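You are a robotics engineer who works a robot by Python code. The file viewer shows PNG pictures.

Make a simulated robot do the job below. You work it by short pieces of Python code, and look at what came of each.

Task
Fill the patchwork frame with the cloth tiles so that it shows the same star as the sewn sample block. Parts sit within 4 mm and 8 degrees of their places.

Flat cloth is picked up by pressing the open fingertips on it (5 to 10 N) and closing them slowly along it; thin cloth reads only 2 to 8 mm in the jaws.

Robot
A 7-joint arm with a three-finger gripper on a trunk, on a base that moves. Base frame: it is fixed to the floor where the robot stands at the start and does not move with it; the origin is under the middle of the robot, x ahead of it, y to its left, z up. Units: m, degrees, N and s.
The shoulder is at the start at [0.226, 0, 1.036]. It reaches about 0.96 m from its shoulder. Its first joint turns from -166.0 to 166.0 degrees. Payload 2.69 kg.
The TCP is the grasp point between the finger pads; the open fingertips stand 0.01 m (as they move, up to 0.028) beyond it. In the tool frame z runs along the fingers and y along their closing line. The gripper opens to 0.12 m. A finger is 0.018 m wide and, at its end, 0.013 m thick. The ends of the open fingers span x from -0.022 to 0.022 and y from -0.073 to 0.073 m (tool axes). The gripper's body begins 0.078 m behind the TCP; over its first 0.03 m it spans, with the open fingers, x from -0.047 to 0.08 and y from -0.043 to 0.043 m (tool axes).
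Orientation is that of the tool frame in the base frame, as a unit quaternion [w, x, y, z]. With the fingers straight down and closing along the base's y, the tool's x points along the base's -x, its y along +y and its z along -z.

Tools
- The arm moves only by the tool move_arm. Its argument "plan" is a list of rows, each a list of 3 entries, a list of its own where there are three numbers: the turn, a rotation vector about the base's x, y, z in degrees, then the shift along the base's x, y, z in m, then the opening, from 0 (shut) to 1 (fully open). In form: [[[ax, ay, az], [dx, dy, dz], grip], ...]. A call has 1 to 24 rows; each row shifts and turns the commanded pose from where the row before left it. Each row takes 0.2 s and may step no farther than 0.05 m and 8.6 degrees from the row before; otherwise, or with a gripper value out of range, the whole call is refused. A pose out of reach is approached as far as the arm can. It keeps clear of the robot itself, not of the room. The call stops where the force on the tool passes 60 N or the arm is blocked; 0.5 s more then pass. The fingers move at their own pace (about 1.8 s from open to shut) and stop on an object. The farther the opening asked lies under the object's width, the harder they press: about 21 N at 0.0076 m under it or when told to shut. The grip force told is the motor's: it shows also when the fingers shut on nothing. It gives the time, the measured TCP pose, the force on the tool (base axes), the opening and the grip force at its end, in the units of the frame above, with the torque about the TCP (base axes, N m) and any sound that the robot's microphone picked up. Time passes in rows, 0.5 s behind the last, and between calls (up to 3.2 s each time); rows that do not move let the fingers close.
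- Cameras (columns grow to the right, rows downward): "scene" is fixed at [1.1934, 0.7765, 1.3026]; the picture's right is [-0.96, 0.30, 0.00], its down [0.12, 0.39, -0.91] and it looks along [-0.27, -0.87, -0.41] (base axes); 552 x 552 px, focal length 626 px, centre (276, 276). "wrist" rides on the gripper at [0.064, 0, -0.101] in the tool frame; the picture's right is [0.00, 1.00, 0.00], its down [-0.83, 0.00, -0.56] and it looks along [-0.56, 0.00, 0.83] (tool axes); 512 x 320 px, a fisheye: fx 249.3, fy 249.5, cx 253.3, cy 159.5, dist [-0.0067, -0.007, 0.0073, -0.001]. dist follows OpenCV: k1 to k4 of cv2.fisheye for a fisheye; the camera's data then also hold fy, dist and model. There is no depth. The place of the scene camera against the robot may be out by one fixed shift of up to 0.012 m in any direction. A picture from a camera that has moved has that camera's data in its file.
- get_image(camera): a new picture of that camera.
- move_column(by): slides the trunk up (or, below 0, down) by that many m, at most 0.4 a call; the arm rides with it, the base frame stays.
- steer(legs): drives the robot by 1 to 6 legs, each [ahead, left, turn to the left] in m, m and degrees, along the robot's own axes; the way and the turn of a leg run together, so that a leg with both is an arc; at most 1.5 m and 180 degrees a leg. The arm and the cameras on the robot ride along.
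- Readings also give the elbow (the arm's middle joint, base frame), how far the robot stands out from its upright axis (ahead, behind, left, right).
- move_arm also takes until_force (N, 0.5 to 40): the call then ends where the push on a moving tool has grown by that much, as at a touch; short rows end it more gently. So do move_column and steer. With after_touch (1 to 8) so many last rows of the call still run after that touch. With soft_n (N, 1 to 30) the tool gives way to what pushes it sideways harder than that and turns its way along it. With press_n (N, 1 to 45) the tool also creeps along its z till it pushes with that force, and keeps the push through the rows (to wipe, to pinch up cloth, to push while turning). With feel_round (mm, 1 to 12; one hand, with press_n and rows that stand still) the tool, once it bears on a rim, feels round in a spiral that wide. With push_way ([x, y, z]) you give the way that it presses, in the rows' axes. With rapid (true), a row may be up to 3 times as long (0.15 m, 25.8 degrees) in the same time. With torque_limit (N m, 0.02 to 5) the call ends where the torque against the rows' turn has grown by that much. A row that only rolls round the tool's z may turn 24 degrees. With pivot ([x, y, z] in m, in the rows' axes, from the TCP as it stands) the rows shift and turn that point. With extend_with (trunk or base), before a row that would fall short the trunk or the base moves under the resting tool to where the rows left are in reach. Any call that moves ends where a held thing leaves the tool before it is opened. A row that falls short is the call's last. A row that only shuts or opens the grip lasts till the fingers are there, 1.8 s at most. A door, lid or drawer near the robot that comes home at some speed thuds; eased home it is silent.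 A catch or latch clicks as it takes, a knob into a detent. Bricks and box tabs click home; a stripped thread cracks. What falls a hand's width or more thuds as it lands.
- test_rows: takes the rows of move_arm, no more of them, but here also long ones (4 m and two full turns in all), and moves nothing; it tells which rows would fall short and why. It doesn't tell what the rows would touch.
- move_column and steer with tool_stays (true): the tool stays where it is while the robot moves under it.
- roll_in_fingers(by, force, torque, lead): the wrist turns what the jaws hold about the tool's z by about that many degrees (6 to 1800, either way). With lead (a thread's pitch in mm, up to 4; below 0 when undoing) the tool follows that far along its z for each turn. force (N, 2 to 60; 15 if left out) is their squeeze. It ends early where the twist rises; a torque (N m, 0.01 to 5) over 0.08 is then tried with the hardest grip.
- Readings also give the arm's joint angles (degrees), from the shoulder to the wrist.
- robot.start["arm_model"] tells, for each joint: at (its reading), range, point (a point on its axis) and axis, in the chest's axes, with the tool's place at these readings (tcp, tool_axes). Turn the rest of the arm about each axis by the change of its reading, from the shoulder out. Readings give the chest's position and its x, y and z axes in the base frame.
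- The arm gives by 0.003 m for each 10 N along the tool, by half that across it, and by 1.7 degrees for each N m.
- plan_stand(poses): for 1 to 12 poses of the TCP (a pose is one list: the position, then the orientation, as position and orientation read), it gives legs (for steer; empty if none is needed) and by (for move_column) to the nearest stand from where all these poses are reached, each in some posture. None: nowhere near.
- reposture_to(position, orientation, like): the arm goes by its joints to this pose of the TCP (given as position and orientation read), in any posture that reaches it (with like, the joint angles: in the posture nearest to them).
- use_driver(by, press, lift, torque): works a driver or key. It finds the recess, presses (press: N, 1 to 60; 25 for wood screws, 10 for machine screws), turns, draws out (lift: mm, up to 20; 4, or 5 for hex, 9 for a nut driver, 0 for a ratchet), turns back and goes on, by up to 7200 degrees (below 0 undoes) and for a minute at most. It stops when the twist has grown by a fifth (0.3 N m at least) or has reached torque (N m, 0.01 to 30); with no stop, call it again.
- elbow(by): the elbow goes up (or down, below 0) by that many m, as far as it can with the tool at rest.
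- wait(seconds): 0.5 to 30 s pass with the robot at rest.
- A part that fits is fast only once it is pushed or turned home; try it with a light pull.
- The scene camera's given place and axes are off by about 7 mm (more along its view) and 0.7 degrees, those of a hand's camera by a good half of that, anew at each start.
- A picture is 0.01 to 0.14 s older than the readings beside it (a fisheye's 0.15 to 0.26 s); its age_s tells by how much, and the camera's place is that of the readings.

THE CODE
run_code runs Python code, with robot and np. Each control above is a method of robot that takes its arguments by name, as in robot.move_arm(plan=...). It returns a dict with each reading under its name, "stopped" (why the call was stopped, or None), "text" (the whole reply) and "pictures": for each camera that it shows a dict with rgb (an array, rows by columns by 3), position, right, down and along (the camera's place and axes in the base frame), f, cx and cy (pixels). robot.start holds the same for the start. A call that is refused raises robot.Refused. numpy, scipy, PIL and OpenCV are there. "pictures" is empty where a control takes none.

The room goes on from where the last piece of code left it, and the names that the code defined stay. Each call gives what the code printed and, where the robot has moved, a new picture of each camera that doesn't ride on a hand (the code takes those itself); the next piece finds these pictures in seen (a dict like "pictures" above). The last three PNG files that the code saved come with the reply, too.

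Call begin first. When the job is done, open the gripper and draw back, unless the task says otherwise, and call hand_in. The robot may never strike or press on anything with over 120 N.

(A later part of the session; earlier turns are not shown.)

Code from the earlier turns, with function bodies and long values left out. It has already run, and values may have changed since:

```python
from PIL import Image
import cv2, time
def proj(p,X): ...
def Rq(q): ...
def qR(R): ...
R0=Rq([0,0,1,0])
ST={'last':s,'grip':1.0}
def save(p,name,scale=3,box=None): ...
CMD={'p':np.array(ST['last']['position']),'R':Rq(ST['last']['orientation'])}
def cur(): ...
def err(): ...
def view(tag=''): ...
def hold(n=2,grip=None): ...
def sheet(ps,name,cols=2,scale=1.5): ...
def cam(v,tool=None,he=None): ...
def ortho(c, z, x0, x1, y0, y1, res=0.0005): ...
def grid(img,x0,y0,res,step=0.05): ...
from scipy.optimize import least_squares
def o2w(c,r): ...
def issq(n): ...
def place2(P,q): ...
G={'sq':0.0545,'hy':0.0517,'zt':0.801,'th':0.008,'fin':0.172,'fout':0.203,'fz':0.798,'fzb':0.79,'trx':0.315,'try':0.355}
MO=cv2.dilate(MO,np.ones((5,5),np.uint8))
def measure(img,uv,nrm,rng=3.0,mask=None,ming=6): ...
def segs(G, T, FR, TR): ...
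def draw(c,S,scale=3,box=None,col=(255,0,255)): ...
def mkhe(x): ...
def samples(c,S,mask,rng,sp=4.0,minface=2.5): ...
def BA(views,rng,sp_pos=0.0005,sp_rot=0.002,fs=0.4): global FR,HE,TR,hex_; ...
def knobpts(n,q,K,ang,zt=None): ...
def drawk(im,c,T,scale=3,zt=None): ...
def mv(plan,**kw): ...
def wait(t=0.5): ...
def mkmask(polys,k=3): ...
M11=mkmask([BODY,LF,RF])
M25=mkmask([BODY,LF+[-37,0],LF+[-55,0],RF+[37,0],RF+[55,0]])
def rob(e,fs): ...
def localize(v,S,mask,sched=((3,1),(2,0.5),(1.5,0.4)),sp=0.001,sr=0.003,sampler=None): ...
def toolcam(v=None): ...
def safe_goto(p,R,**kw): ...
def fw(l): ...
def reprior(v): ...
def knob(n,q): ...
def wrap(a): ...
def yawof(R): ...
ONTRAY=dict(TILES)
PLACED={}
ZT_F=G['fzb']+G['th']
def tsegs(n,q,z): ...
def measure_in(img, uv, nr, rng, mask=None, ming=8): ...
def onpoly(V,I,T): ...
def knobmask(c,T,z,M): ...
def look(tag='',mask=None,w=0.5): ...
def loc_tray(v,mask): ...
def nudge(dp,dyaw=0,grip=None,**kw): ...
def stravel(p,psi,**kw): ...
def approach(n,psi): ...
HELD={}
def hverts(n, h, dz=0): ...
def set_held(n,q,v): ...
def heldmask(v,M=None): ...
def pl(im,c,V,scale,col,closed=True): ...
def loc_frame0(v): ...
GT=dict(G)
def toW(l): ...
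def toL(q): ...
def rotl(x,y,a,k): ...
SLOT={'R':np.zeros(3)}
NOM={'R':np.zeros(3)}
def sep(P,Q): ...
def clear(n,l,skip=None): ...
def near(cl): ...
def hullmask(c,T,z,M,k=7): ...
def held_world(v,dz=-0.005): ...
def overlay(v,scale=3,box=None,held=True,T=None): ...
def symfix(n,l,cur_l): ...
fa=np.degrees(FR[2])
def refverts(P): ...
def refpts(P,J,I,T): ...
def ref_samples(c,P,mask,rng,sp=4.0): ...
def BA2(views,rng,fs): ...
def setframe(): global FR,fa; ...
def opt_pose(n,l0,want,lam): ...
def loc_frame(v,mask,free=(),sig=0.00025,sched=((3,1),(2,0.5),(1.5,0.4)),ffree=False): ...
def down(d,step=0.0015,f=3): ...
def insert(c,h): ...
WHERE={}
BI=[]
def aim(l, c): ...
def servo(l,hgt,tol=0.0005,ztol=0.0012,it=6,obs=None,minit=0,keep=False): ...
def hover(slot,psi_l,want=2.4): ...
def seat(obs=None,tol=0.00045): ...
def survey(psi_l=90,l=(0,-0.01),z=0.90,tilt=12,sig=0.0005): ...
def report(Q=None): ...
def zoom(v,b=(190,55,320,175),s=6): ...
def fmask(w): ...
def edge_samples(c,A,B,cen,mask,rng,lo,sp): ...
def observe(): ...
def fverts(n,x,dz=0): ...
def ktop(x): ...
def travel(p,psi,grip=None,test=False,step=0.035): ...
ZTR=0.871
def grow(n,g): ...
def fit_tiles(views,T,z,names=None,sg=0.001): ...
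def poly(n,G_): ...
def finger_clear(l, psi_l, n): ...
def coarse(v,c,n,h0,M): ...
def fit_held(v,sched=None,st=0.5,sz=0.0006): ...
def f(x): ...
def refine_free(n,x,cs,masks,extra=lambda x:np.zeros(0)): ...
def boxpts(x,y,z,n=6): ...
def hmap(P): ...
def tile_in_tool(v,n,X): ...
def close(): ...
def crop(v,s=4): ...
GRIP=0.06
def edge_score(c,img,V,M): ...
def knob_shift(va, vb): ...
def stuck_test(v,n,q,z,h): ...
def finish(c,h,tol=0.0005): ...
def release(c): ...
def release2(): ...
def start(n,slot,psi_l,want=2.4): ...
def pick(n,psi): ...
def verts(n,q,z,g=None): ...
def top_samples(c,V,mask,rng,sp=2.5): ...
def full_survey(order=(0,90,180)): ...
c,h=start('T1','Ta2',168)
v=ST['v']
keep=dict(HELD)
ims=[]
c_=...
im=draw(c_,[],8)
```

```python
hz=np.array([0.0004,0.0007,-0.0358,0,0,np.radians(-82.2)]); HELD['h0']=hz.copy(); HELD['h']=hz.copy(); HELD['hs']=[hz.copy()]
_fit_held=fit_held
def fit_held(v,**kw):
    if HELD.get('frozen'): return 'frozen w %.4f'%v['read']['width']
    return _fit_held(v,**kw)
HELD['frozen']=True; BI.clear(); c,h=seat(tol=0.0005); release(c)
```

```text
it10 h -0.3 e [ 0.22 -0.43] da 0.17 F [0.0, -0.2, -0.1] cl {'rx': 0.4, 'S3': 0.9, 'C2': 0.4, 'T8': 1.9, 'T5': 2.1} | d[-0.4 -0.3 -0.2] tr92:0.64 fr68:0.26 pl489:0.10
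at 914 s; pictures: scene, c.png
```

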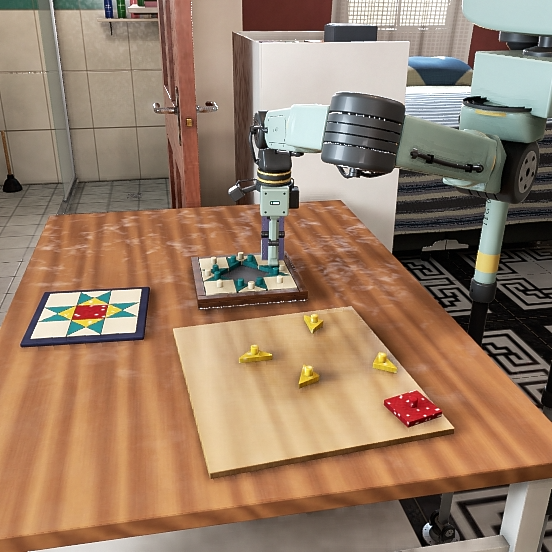

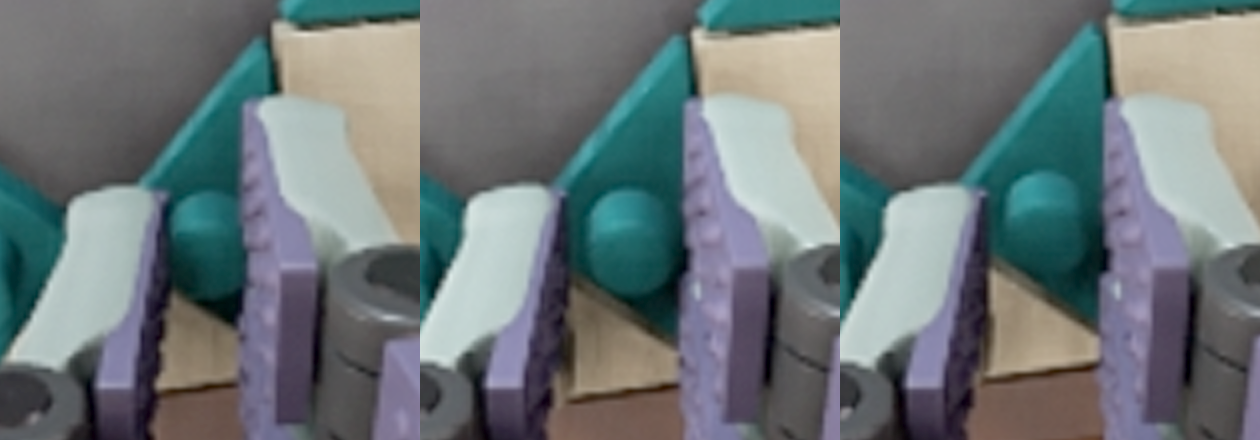

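```python
release2()
stravel([*fw((0,0)),0.92],fa+90,grip=1.0)
p_before=np.array(ST['last']['position']); R_before=Rq(ST['last']['orientation'])
r=robot.steer(legs=[[-0.08,0,0]]); ST['last']=r; print(r['text'])
CMD['p']=np.array(r['position']); CMD['R']=Rq(r['orientation'])
stravel([*fw((0,-0.02)),0.89],fa+90,grip=1.0); v=look('s',MO,w=0.8); print(loc_frame(v,MO),np.degrees(v['dx'][3:])); print(err())
Image.fromarray(overlay(v)).save('a.png')
print(travel([*fw((-0.041,0)),0.835],fa+270,test=True))
```

```text
after d[-0.1 -0.8  0.2] tr95:0.51 fr71:0.33 pl456:0.15 {'T1': [2.2, -0.1, -0.7]} 57
  placed T1 Ta2 off nominal [ 1.1 -0.3] -0.8 {'rx': 2.5, 'S3': 1.0, 'C2': 1.6, 'T8': 0.7, 'T5': 3.7}
time_s: 920.8
position: [0.8366, -0.2985, 0.9221]
orientation: [-0.016, -0.661, 0.75, 0.006]
force: [0.2, -0.4, 0.6]
wrist_torque: [0.0, -0.03, 0.01]
width: 0.1197
finger_force: 0.0
joint angles: [-30.3, 101.7, 79.9, 111.2, 73.5, 94.6, 14.3]
elbow: [0.7625, 0.055, 1.1198]
trunk travel left (down, up): [-0.615, -0.002]
robot x, y, heading: [0.2165, -0.0885, -0.5]
stands out: [0.702, 0.306, 0.306, 0.306]
chest position: [0.3433, -0.0899, 1.0391]
chest axes: [[1.0, -0.0053, 0.0004], [0.0053, 1.0, 0.0], [-0.0004, 0.0, 1.0]]
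d[-0.3  0.6 -0.6] tr102:0.31 sm29:0.28 fr106:0.26 pl811:0.11  [-0.0235  0.0842  0.0851]
(array([ 0.9, -0.2,  3.4]), array([-0.15,  0.17, -0.05]))
every row is in reach
at 923 s; pictures: scene, b.png, a.png
```

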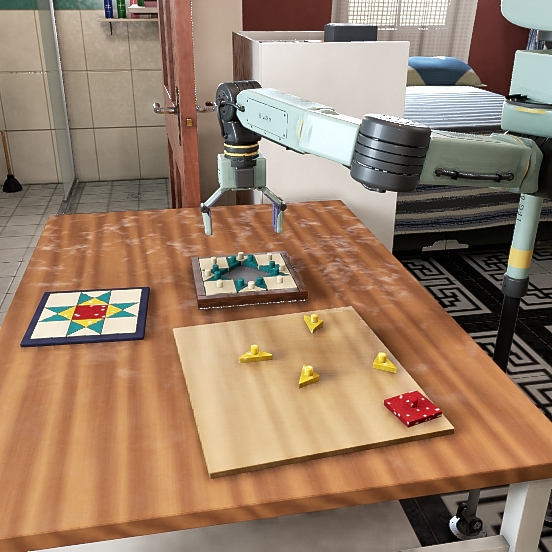

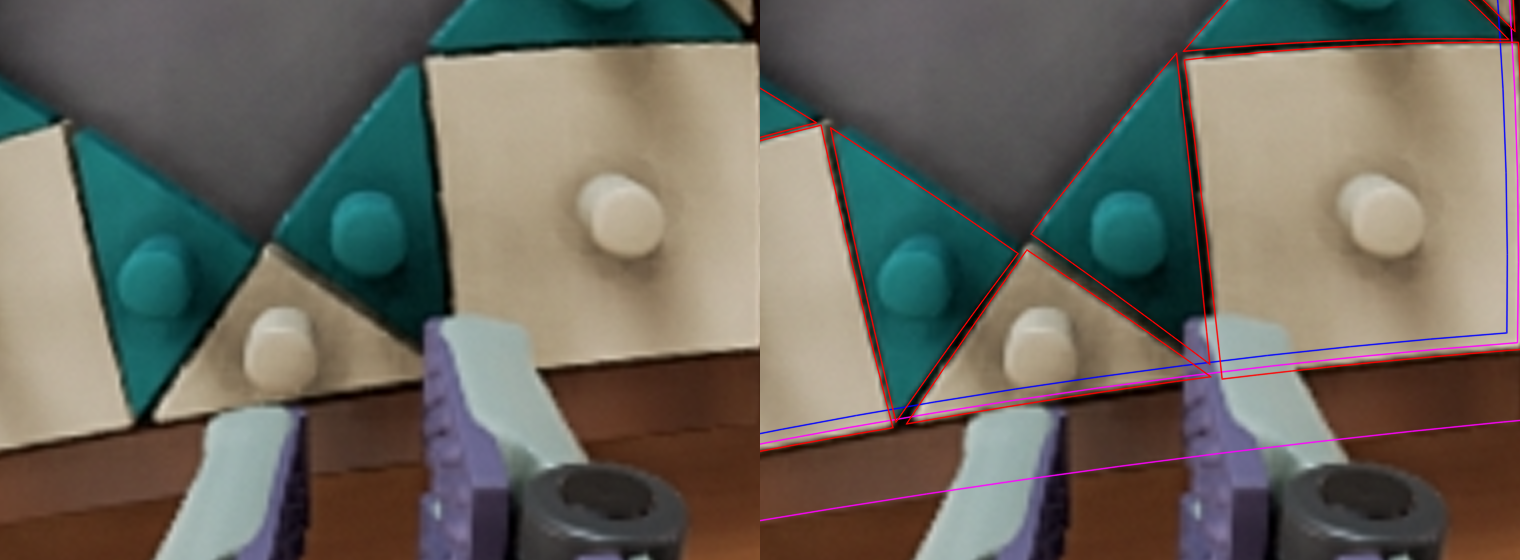

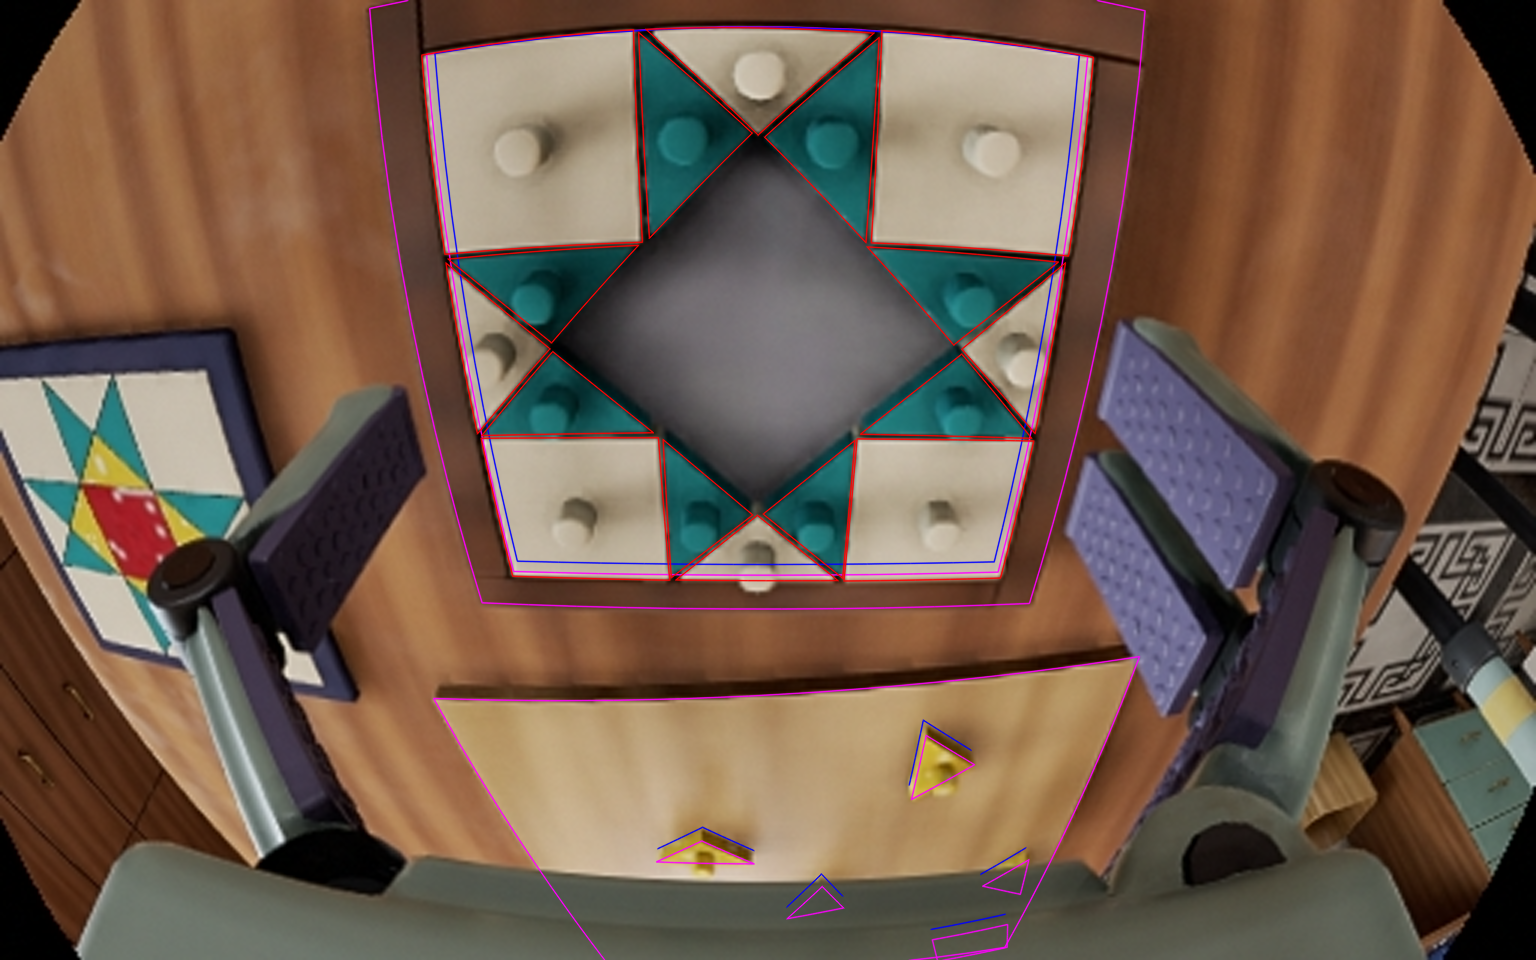

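```python
from PIL import Image
a=robot.get_image(camera='wrist'); b=robot.get_image(camera='scene')
print(a.keys())
im=a['pictures']['wrist']['rgb']; Image.fromarray(im).resize((1024,640),Image.LANCZOS).save('a.png')
Image.fromarray(b['pictures']['scene']['rgb']).resize((1104,1104),Image.LANCZOS).save('b.png')
print(a['text'])
```

```text
dict_keys(['stopped', 'text', 'taken', 'pictures'])
taken
at 923 s; pictures: a.png, b.png
```

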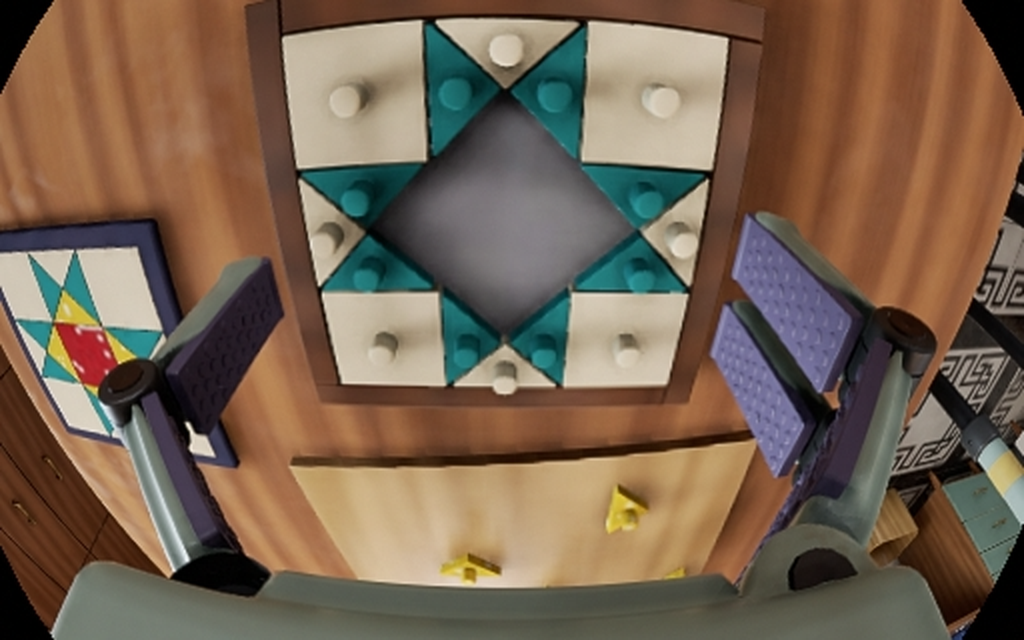

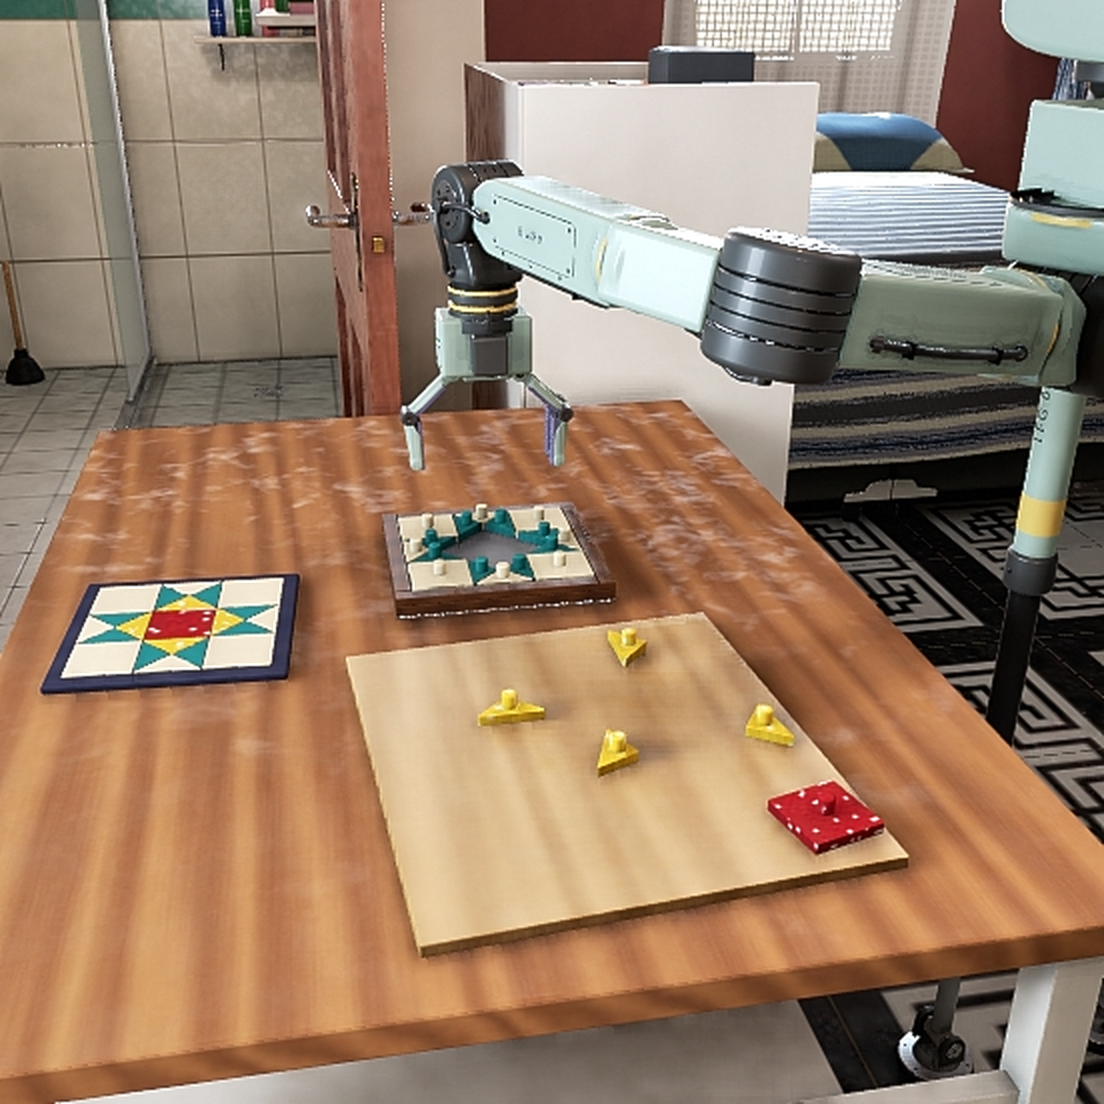

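```python
def pick(n,psi):
    q=ONTRAY[n]; kx=knob(n,q)
    if CMD['p'][2]<ZTR-0.005: nudge([0,0,ZTR-CMD['p'][2]])
    stravel([*kx,ZTR],psi,grip=0.2)
    nudge(np.array([*kx,0.845])-np.array(ST['last']['position']))
    fwd=np.array([np.cos(np.radians(psi)),np.sin(np.radians(psi))]); bs=[]
    for att in range(6):
        for i in range(9):
            v=look('p',M25); L=loc_tray(v,M25); p=v['fit'][0]
            c=cam(v); qq=q.copy()
            for rng in (2,1.5):
                I,T,uv,nr=top_samples(c,verts(n,qq,G['zt']),knobmask(c,{n:qq},G['zt'],M25),rng,sp=1.5)
                qq=least_squares(lambda z:np.concatenate([rob(((proj(c,onpoly(verts(n,z,G['zt']),I,T))-uv)*nr).sum(1),0.4)*0.5,(z-q)/([0.0003,0.0003,0.012] if att==0 else [0.001,0.001,0.04])]),qq,x_scale=0.001).x
            tg=np.array([*(knob(n,qq)-0.0003*fwd),0.8286]); e=tg-p; bs.append(p-CMD['p'])
            if abs(e[:2]@fwd)<0.0004 and np.abs(e[:2]).max()<0.0012 and -0.0009<e[2]<0.0012 and (att==0 or i>0): break
            if i==8: break
            d=tg-np.mean(bs[-3:],0)-CMD['p']
            if np.abs(e[:2]).max()>0.003: d[2]=0
            if np.linalg.norm(d)<0.0005: d[:2]+=0.0004*fwd*np.sign(e[:2]@fwd)
            if ST['last']['force'][2]>2.5: d[2]=max(d[2],0.001)
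            r=nudge(d,**({'until_force':5} if d[2]<-0.003 else {}))
        assert np.abs(e).max()<0.002
        r=close(); print('pick',n,'psi %.1f it%d'%(psi,i),'e',np.round(e*1000,1),'fwd %.1f'%(e[:2]@fwd*1000),L['med'],'tile shift',np.round((qq-q)*[1000,1000,57.3],1),'w',r['width'],r['finger_force'],'j7',ST['last']['joint angles'][6])
        if r['width']>0.01045:
            r=mv([[[0,0,0],[0,0,0],0.0]]*4); w1=r['width']; r=mv([[[0,0,0],[0,0,0],GRIP]]*3); print('   squeezed',w1,r['width'])
        if r['width']<=0.01045: break
        if att==5: raise RuntimeError('no nested grip')
        mv([[[0,0,0],[0,0,0],0.2]]); q=qq; ONTRAY[n]=qq
    del ONTRAY[n]; v1=look('g',M11); set_held(n,qq,v); loc_tray(v1,heldmask(v1)); set_held(n,qq,v1); HELD['h0'][1]=0.0005
    fit_held(v1)
    assert 0.009<ST['last']['width']<0.013
    mv([[[0,0,0],[0,0,0.004],GRIP]]*2+[[[0,0,0],[0,0,0.0085],GRIP]]*4)
    v2=look('g'); print(' ',fit_held(v2)); ST['v']=v2
for n in ['Y1','Y2','Y3','Y4']:
    for s,pl in (('Y0',90),('Y1',180),('Y2',270),('Y3',0)):
        rel=pl-np.degrees(SLOT[s][2]); psi=(np.degrees(ONTRAY[n][2])+rel+30)%360-30
    print(n,psi,travel([*knob(n,ONTRAY[n]),0.83],psi,test=True)[:150])
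psi=98; print(travel([*knob('R',ONTRAY['R']),0.83],psi,test=True)[:150])
for s,pl in (('Y0',90),('Y1',180),('Y2',270),('Y3',0)):
    print(s,finger_clear(SLOT[s],pl,'Y1'),near(clear('Y1',SLOT[s])))
```

```text
Y1 93.40706327890649 every row is in reach
Y2 264.5833365394077 every row is in reach
Y3 242.10857901070187 every row is in reach
Y4 -6.902160539385704 every row is in reach
every row is in reach
Y0 (1.5, 'T6') {'S1': 2.5, 'S2': 2.2, 'C4': 0.8, 'T6': 0.4, 'T4': 1.1, 'T7': 2.3, 'T3': 2.0}
Y1 (1.3, 'T7') {'S2': 1.4, 'S4': 2.7, 'C3': 0.9, 'T6': 1.9, 'T2': 1.7, 'T7': 0.2, 'T5': 1.6}
Y2 (1.5, 'T1') {'S3': 2.3, 'S4': 2.4, 'C2': 0.6, 'T2': 1.7, 'T8': 1.3, 'T5': 1.2, 'T1': -0.7}
Y3 (1.5, 'T3') {'S1': 2.3, 'S3': 2.6, 'C1': 0.7, 'T4': 1.6, 'T8': 0.6, 'T3': 0.8, 'T1': 1.2}
at 923 s; pictures: scene
```

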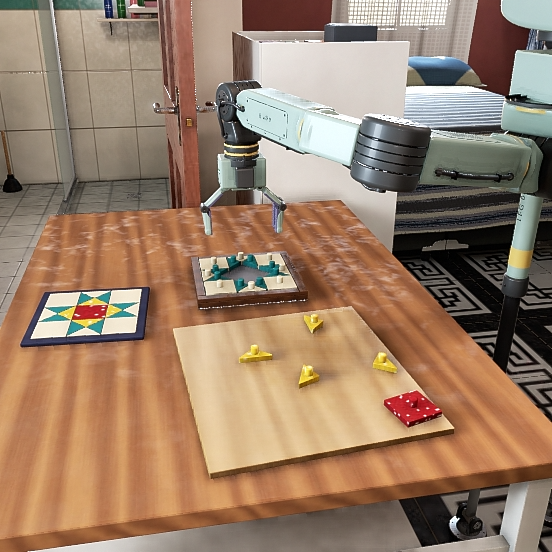

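```python
for s in ('Y0','Y1','Y2','Y3'):
    fin=opt_pose('Y1',SLOT[s],0.5,0.05); print(s,np.round(fin[:2]*1000,1),np.round(np.degrees(fin[2]),1),np.round(np.array(NOM[s][:2])*1000,1),near(clear('Y1',fin)), round(sep(place2(poly('Y1',GT),fin),place2(poly('R',GT),SLOT['R']))*1000,1))
c,h=start('Y1','Y0',90)
```

```text
Y0 [38.4 -0. ] 0.0 [37.4  0. ] {'S1': 2.5, 'S2': 2.2, 'C4': 0.9, 'T6': 0.5, 'T4': 1.1, 'T7': 2.3, 'T3': 2.0} 1.9
Y1 [-0.2 38.3] 90.0 [ 0.  37.4] {'S2': 1.6, 'S4': 2.5, 'C3': 0.9, 'T6': 1.7, 'T2': 1.7, 'T7': 0.5, 'T5': 1.4} 1.8
Y2 [-37.7   0.8] 180.0 [-37.4   0. ] {'S3': 3.1, 'S4': 1.8, 'C2': 1.7, 'T2': 1.7, 'T8': 1.7, 'T5': 1.2, 'T1': 0.5} 1.1
Y3 [ -0.  -38.5] 270.0 [ -0.  -37.4] {'S1': 2.3, 'S3': 2.6, 'C1': 0.7, 'T4': 1.6, 'T8': 0.6, 'T3': 0.8, 'T1': 1.2} 1.9
finger gap (1.5, 'T6')
pick Y1 psi 93.4 it2 e [-1.1 -0.1 -0. ] fwd -0.1 0.23 tile shift [-0.5  0.1 -0.5] w 0.0105 5.5 j7 46.7
   squeezed 0.01 0.0105
pick Y1 psi 93.4 it1 e [0.2 0.3 0.1] fwd 0.3 0.15 tile shift [0.2 0.9 1.8] w 0.0102 9.0 j7 46.7
  held xyz [  0.14   0.92 -32.02] yaw -86.72 (coarse -87.4 z -32.0, used -86.86) n [29  6  0 19] med 0.17 w 0.0102
 slot Y0 final [38.4 -0. ] {'S1': 2.5, 'S2': 2.2, 'C4': 0.9, 'T6': 0.5, 'T4': 1.1, 'T7': 2.3, 'T3': 2.0} insert [36.  -0.4] 0.0 {'S1': 3.1, 'S2': 2.8, 'C4': 2.8, 'T6': 2.5, 'T4': 2.6, 'T7': 2.3, 'T3': 2.3}
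   it2 h 13.2 e [ 0.43 -0.25] da 0.12 F [-0.3, -0.5, 0.1] cl {'S1': 3.6, 'S2': 3.0, 'C4': 3.0, 'T6': 2.6, 'T4': 3.0, 'T7': 2.4, 'T3': 2.8} | d[ 1.7  0.6 -0.2] tr40:0.13 sm55:0.22 fr118:0.27 pl595:0.17 
  held xyz [  0.15   0.74 -32.  ] yaw -87.09 (coarse -87.1 z -32.0, used -87.09) n [22  6  4 39] med 0.12 w 0.0102 j7 30.2
Traceback (most recent call last):
  File "code81", line 3, in <module>
    c,h=start('Y1','Y0',90)
        ~~~~~^^^^^^^^^^^^^^
  File "code67", line 20, in start
    Image.fromarray(zoom(ST['v'],s=5)).save('a.png'); return c,h
                    ~~~~^^^^^^^^^^^^^
  File "code41", line 13, in zoom
    im=draw(cam(v),[],s,b); im2=overlay(v,s) if 'fit' in v else draw(cam(v),[],s)
                                ~~~~~~~^^^^^
  File "code27", line 72, in overlay
    for n,q in (T or v.get('Q',PLACED)).items(): pl(im,c,verts(n,q,ZT_F),scale,(255,0,0))
                                                 ~~^^^^^^^^^^^^^^^^^^^^^^^^^^^^^^^^^^^^^^
TypeError: 'int' object is not callable
at 954 s; pictures: scene
```

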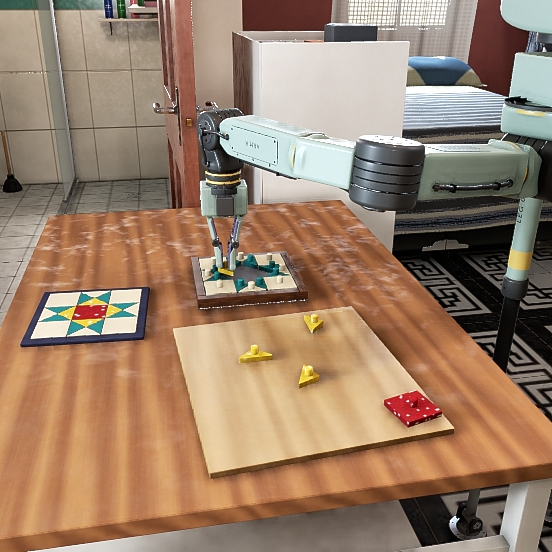

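```python
import linecache,re
found=[]
for k in range(0,85):
    L=linecache.getlines('code%d'%k)
    for i,l in enumerate(L):
        m=re.match(r'def (\w+)\(',l)
        if m:
            nm=m.group(1)
            if not callable(globals().get(nm)):
                j=i+1
                while j<len(L) and (L[j].startswith(' ') ): j+=1
                found.append((k,nm,''.join(L[i:j])))
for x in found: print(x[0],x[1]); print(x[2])
```

```text
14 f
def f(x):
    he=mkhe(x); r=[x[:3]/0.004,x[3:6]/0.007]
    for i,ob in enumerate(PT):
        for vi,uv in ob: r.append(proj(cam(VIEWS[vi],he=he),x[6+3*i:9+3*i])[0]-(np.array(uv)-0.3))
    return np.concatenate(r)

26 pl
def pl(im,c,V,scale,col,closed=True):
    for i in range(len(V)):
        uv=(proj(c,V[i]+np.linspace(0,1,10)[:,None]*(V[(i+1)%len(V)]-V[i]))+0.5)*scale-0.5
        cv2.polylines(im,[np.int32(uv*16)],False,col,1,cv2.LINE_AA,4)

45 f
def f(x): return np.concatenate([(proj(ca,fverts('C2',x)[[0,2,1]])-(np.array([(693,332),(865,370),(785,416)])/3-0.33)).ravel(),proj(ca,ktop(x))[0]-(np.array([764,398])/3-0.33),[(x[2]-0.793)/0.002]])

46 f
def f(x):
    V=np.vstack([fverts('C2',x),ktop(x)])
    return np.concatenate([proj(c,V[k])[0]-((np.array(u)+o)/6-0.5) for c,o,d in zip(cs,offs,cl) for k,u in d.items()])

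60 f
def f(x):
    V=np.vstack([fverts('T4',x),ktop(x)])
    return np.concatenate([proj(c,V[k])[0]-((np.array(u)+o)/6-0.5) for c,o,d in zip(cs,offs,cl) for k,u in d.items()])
at 954 s; pictures: none, as the robot has not moved
```

```python
exec([x[2] for x in found if x[1]=='pl'][0])
c,h=observe(); print(np.round(c[:2]*1000,1),np.degrees(c[2]),h,near(clear('Y1',c)),ST['s'])
Image.fromarray(zoom(ST['v'],s=5)).save('a.png')
```

```text
[35.6 -0.2] -0.08923876718007262 0.013206020364489368 {'S1': 3.6, 'S2': 2.9, 'C4': 3.0, 'T6': 2.6, 'T4': 3.0, 'T7': 2.4, 'T3': 2.8} ('held xyz [  0.16   0.74 -31.99] yaw -87.11 (coarse -87.1 z -32.0, used -87.09) n [22  6  4 39] med 0.12 w 0.0102', 'd[ 1.7  0.6 -0.3] tr40:0.12 sm55:0.22 fr117:0.27 pl595:0.17 ')
at 954 s; pictures: scene, a.png
```

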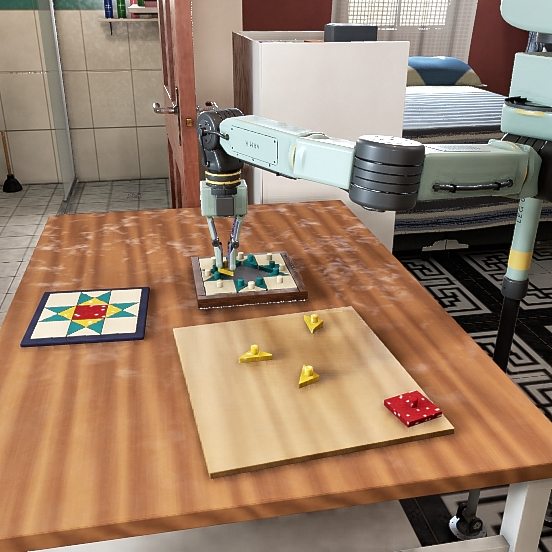

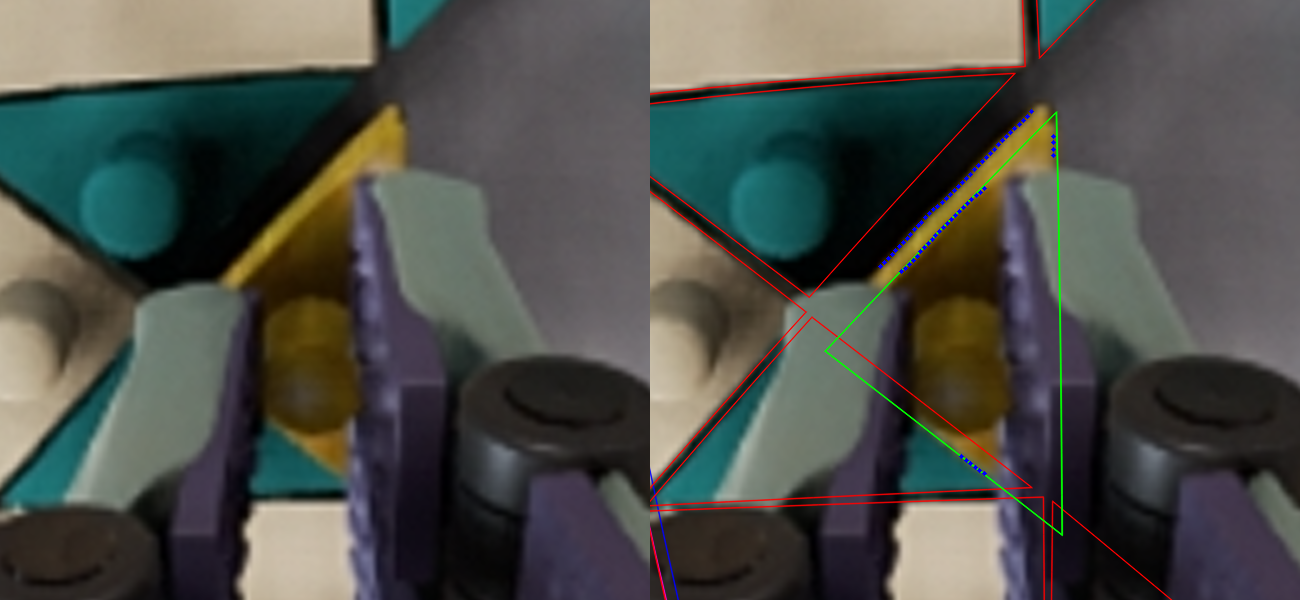

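```python
finish(c,h)
```

```text
STOPPED: stopped in row 10: the force on the tool changed by as much as was asked; the commanded po
  down: h -0.1 F [0.9, -0.3, 0.4] {'S1': 2.8, 'S2': 3.7, 'C4': 3.8, 'T6': 3.3, 'T4': 2.2, 'T7': 3.1, 'T3': 2.0} held xyz [  0.12   0.67 -32.08] yaw -87.19 (coarse -87.5 z -32.0, used -87.10) n [22  6  4 30] med 0.14 w 0.0102
   it4 h 1.2 e [0.06 0.31] da 0.11 F [0.9, -0.9, 0.2] cl {'S1': 2.2, 'S2': 2.5, 'C4': 1.1, 'T6': 0.7, 'T4': 0.9, 'T7': 2.3, 'T3': 1.9} | d[ 0.2  0.1 -0.5] tr41:0.12 sm54:0.19 fr122:0.35 pl599:0.14
at 965 s; pictures: scene, c.png
```

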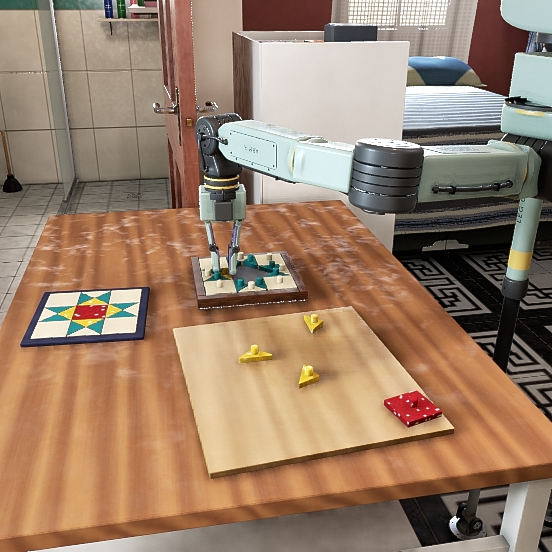

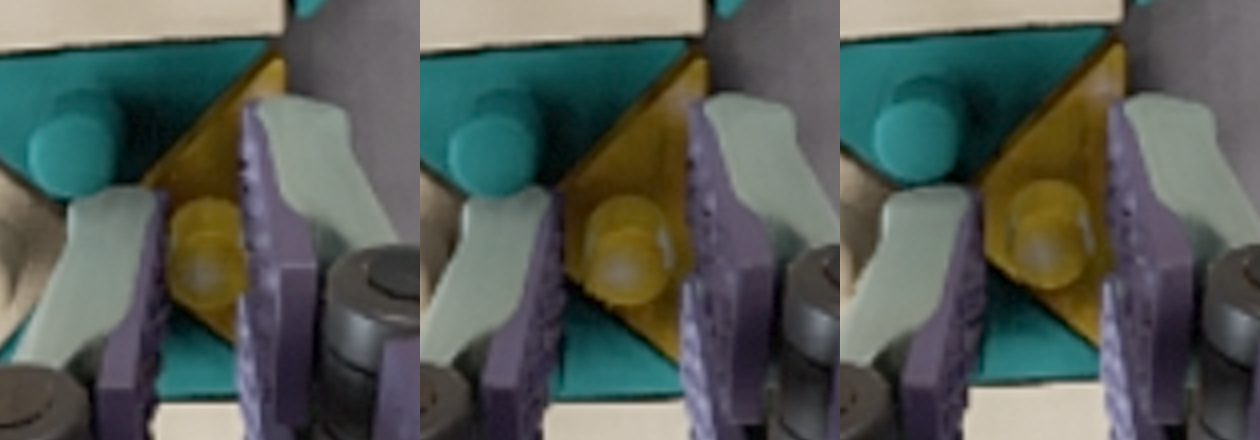

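```python
release2()
c,h=start('Y4','Y3',0)
```

```text
after d[-0.2  0.4  0.5] tr58:0.14 sm61:0.11 fr101:0.23 pl590:0.12  58
  placed Y1 Y0 off nominal [ 1.2 -0.6] -0.6 {'S1': 2.1, 'S2': 2.7, 'C4': 1.3, 'T6': 0.8, 'T4': 0.8, 'T7': 2.7, 'T3': 1.8}
finger gap (1.5, 'T3')
pick Y4 psi -6.9 it1 e [ 0.2 -1.1  0.2] fwd 0.3 0.09 tile shift [-0.2 -0.   0.1] w 0.0097 6.4 j7 146.6
  held xyz [  0.28   1.08 -31.55] yaw -90.71 (coarse -91.2 z -30.8, used -90.54) n [21  8  3 18] med 0.14 w 0.0097
 slot Y3 final [ -0.  -38.5] {'S1': 2.2, 'S3': 2.6, 'C1': 0.7, 'T4': 1.8, 'T8': 0.5, 'T3': 0.8, 'T1': 1.1, 'Y1': 2.3} insert [  0.  -35.5] -0.2 {'S1': 3.5, 'S3': 3.9, 'C1': 2.8, 'T4': 3.8, 'T8': 2.7, 'T3': 2.8, 'T1': 2.2, 'Y1': 2.2}
   it2 h 12.8 e [-0.04  0.06] da -0.39 F [-0.4, 0.2, 0.9] cl {'S1': 3.6, 'S3': 3.8, 'C1': 2.9, 'T4': 3.9, 'T8': 2.5, 'T3': 2.9, 'T1': 2.0, 'Y1': 2.2} | d[-1.2 -0.3  0.8] tr70:0.13 sm5:0.05 fr85:0.26 pl634:0.16 
  held xyz [  0.31   0.91 -31.41] yaw -90.28 (coarse -91.5 z -31.3, used -90.71) n [13  8  3 15] med 0.33 w 0.0097 j7 108.1
at 991 s; pictures: scene, b.png, a.png
```

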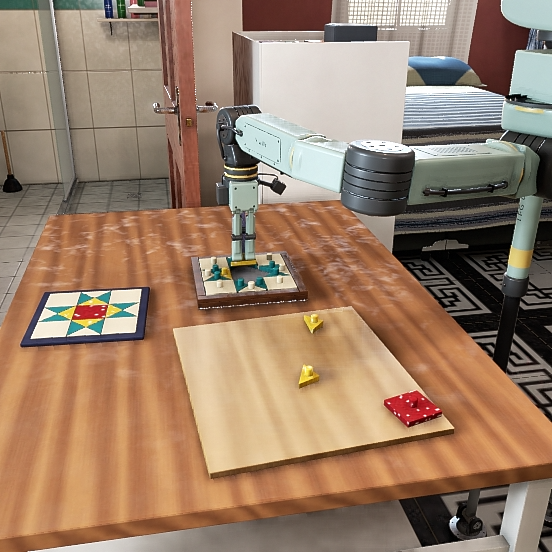

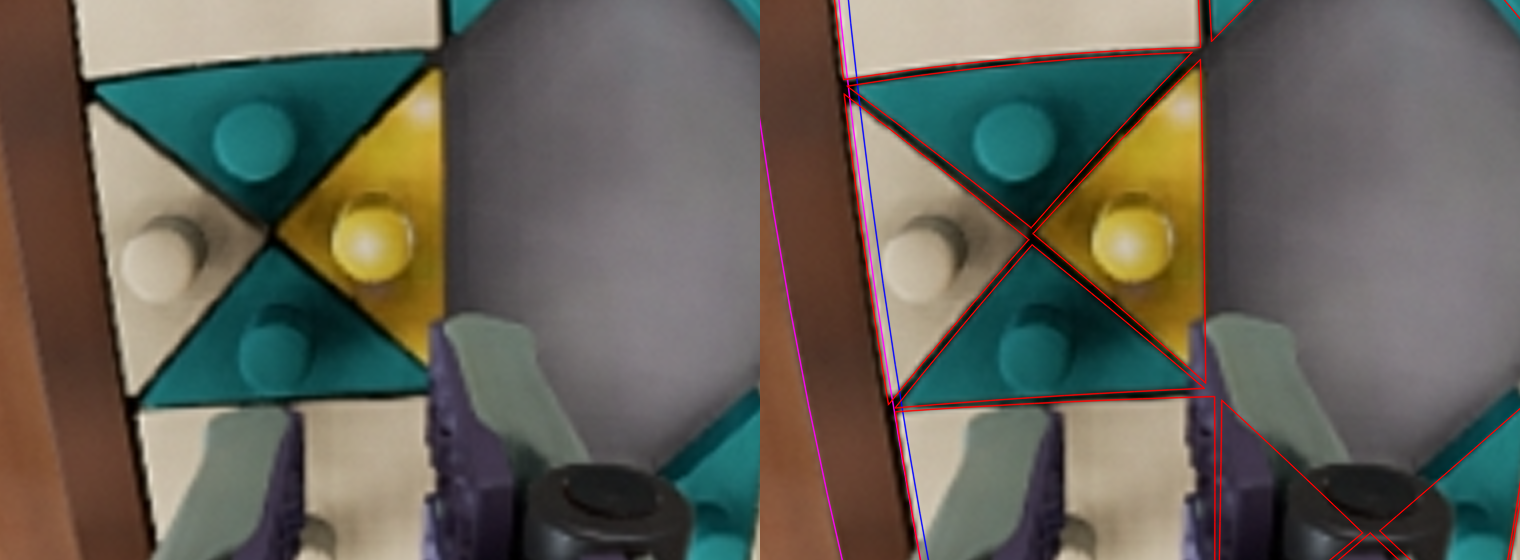

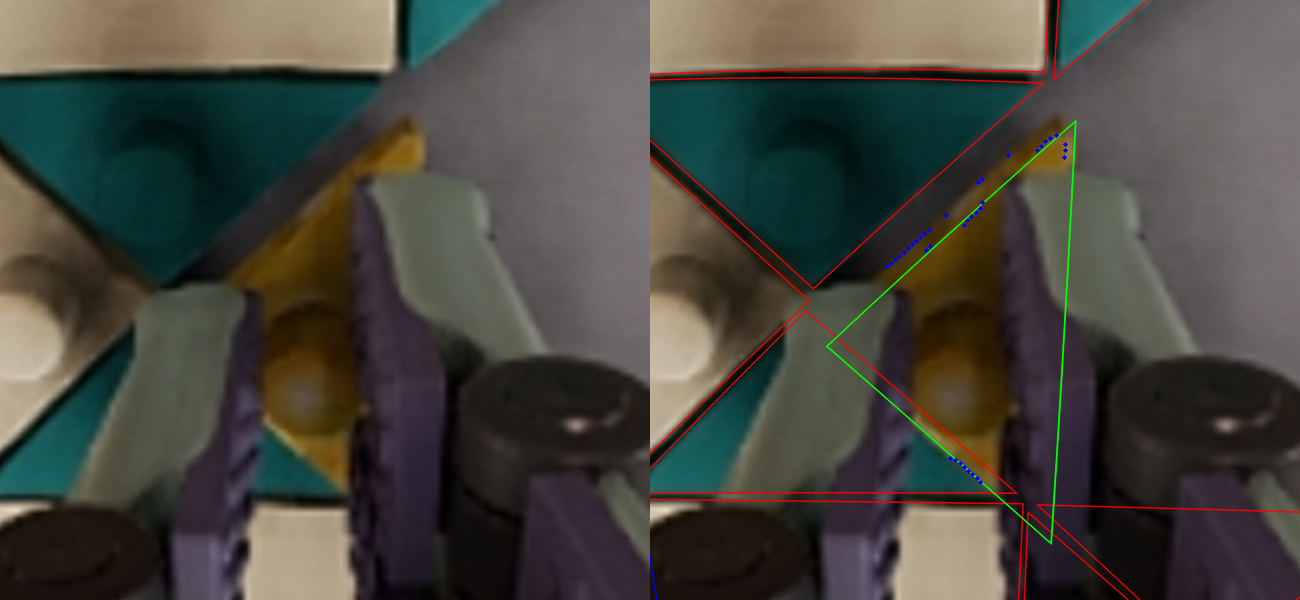

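```python
finish(c,h)
```

```text
STOPPED: stopped in row 10: the force on the tool changed by as much as was asked; the commanded po
  down: h 2.0 F [0.2, 0.4, -0.3] {'S3': 3.6, 'C1': 3.1, 'T8': 2.4, 'T3': 3.6, 'T1': 1.9, 'Y1': 3.0} held xyz [  0.17   0.81 -31.66] yaw -91.26 (coarse -91.5 z -31.3, used -90.99) n [20  9  0 19] med 0.21 w 0.0097
   it2 h 0.3 e [-0.16  0.39] da 0.40 F [0.6, 0.2, 0.2] cl {'S1': 1.9, 'S3': 2.9, 'C1': 0.5, 'T4': 1.2, 'T8': 0.6, 'T3': 0.2, 'T1': 1.3, 'Y1': 2.6} | d[-0.5  0.4 -0.4] tr64:0.15 sm3:0.08 fr99:0.25 pl617:0.14
at 999 s; pictures: scene, c.png
```

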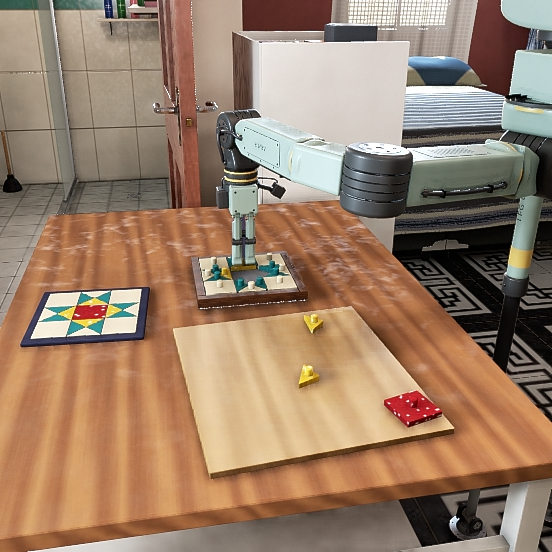

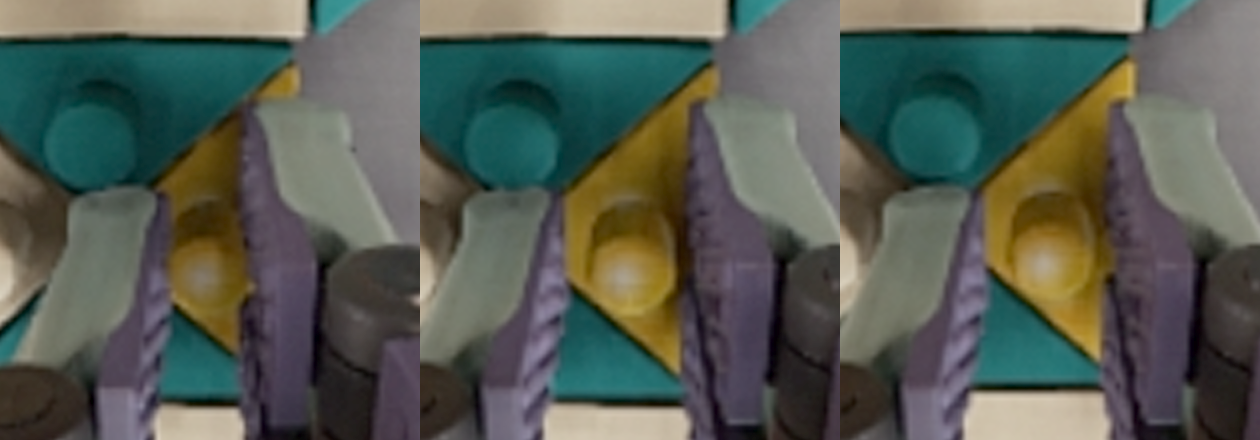

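```python
release2()
c,h=start('Y3','Y1',180)
```

```text
after d[-0.8 -0.6 -0.6] tr63:0.13 sm12:0.17 fr78:0.17 pl617:0.14  54
  placed Y4 Y3 off nominal [ 0.2 -1.3] 0.4 {'S1': 2.1, 'S3': 2.7, 'C1': 0.7, 'T4': 1.7, 'T8': 0.6, 'T3': 0.8, 'T1': 1.6, 'Y1': 2.1}
finger gap (1.4, 'T7')
pick Y3 psi 242.1 it2 e [-0.6 -0.1  0.6] fwd 0.4 0.16 tile shift [-0.   0.  -0.1] w 0.0106 9.4 j7 -95.3
   squeezed 0.0106 0.0106
pick Y3 psi 242.1 it5 e [-0.7  0.3 -0.1] fwd 0.0 0.15 tile shift [ 0.  -0.2 -0.6] w 0.0097 10.3 j7 -94.9
  held xyz [  0.33   1.11 -31.92] yaw -91.80 (coarse -92.5 z -31.3, used -91.92) n [17  8  0 33] med 0.16 w 0.0097
 slot Y1 final [-0.1 38.4] {'S2': 1.5, 'S4': 2.5, 'C3': 1.0, 'T6': 1.7, 'T2': 1.7, 'T7': 0.5, 'T5': 1.4, 'Y1': 3.0} insert [-0.4 36.2] -0.1 {'S2': 2.7, 'S4': 3.1, 'C3': 2.3, 'T6': 2.7, 'T2': 2.9, 'T7': 2.3, 'T5': 2.3, 'Y1': 3.3}
   it2 h 13.2 e [ 0.34 -0.38] da -0.42 F [0.3, -0.2, -0.3] cl {'S2': 2.6, 'S4': 2.8, 'C3': 2.2, 'T6': 2.5, 'T2': 2.4, 'T7': 2.1, 'T5': 2.0, 'Y1': 3.7} | d[-0.4  0.7 -0.4] tr132:0.15 fr102:0.42 pl737:0.11 
  held xyz [  0.36   1.04 -31.86] yaw -91.49 (coarse -92.8 z -31.8, used -91.50) n [21  9  3 35] med 0.17 w 0.0097 j7 -65.9
at 1040 s; pictures: scene, b.png, a.png
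```

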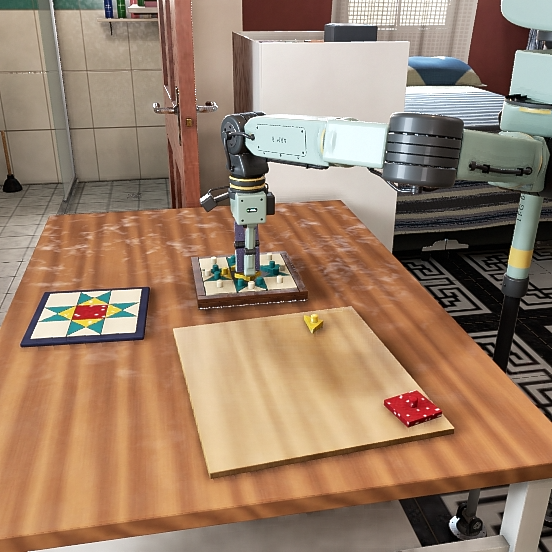

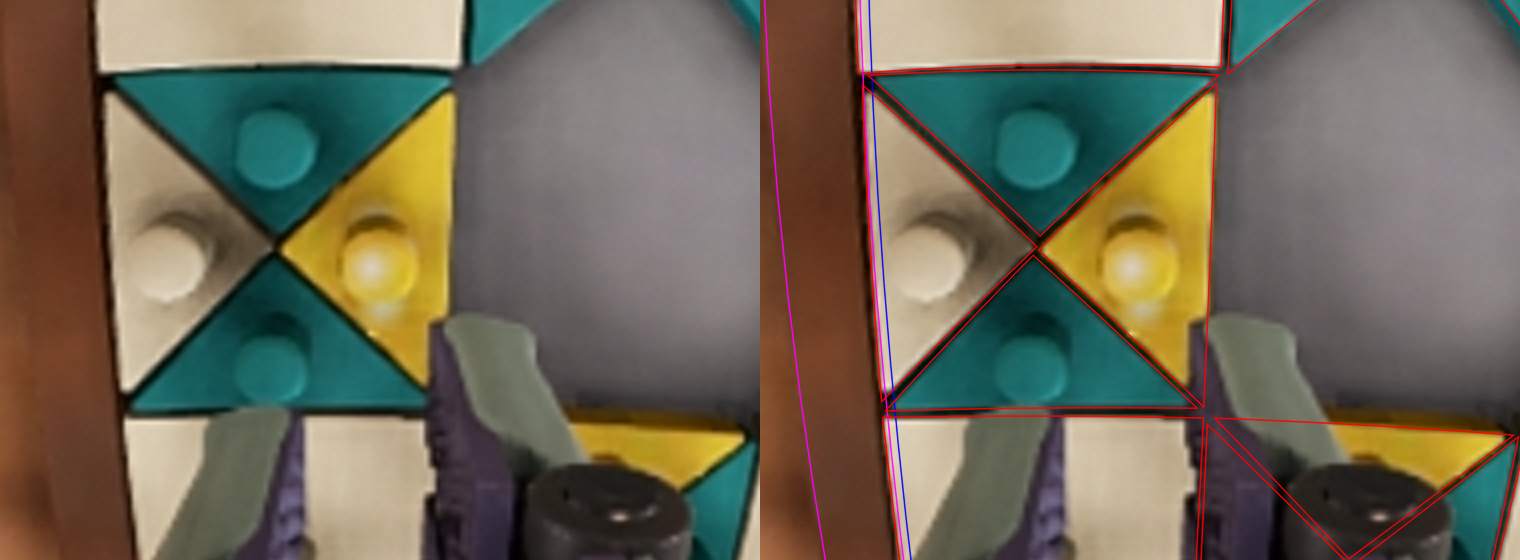

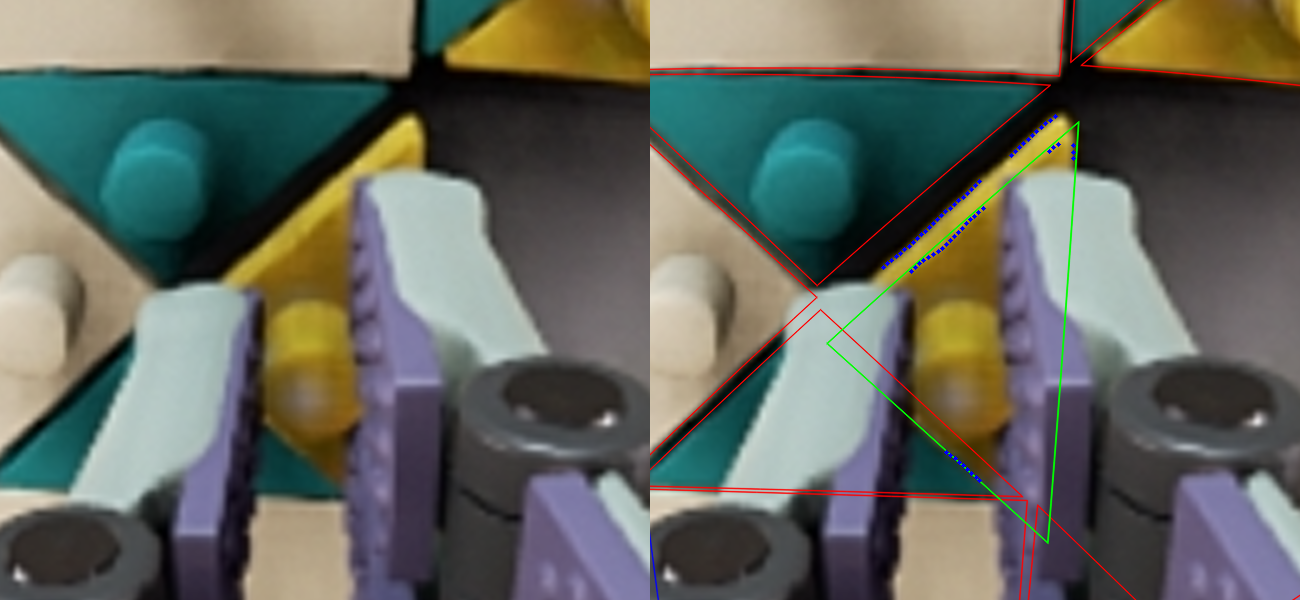

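```python
finish(c,h)
```

```text
STOPPED: stopped in row 10: the force on the tool changed by as much as was asked; the commanded po
  down: h 1.5 F [0.5, 0.4, 0.7] {'S2': 3.5, 'S4': 3.6, 'C3': 3.1, 'T6': 3.4, 'T2': 3.3, 'T7': 3.0, 'T5': 2.9, 'Y1': 3.7} held xyz [  0.31   0.9  -31.95] yaw -91.51 (coarse -91.9 z -31.3, used -91.51) n [ 4 10  3 35] med 0.13 w 0.0097
   it2 h 1.2 e [0.21 0.04] da -0.27 F [-0.5, -0.4, 0.4] cl {'S2': 1.7, 'S4': 2.4, 'C3': 0.8, 'T6': 1.7, 'T2': 1.5, 'T7': 0.6, 'T5': 1.2, 'Y1': 3.2} | d[ 0.3  0.4 -0.2] tr134:0.21 fr110:0.43 pl748:0.12
at 1048 s; pictures: scene, c.png
```

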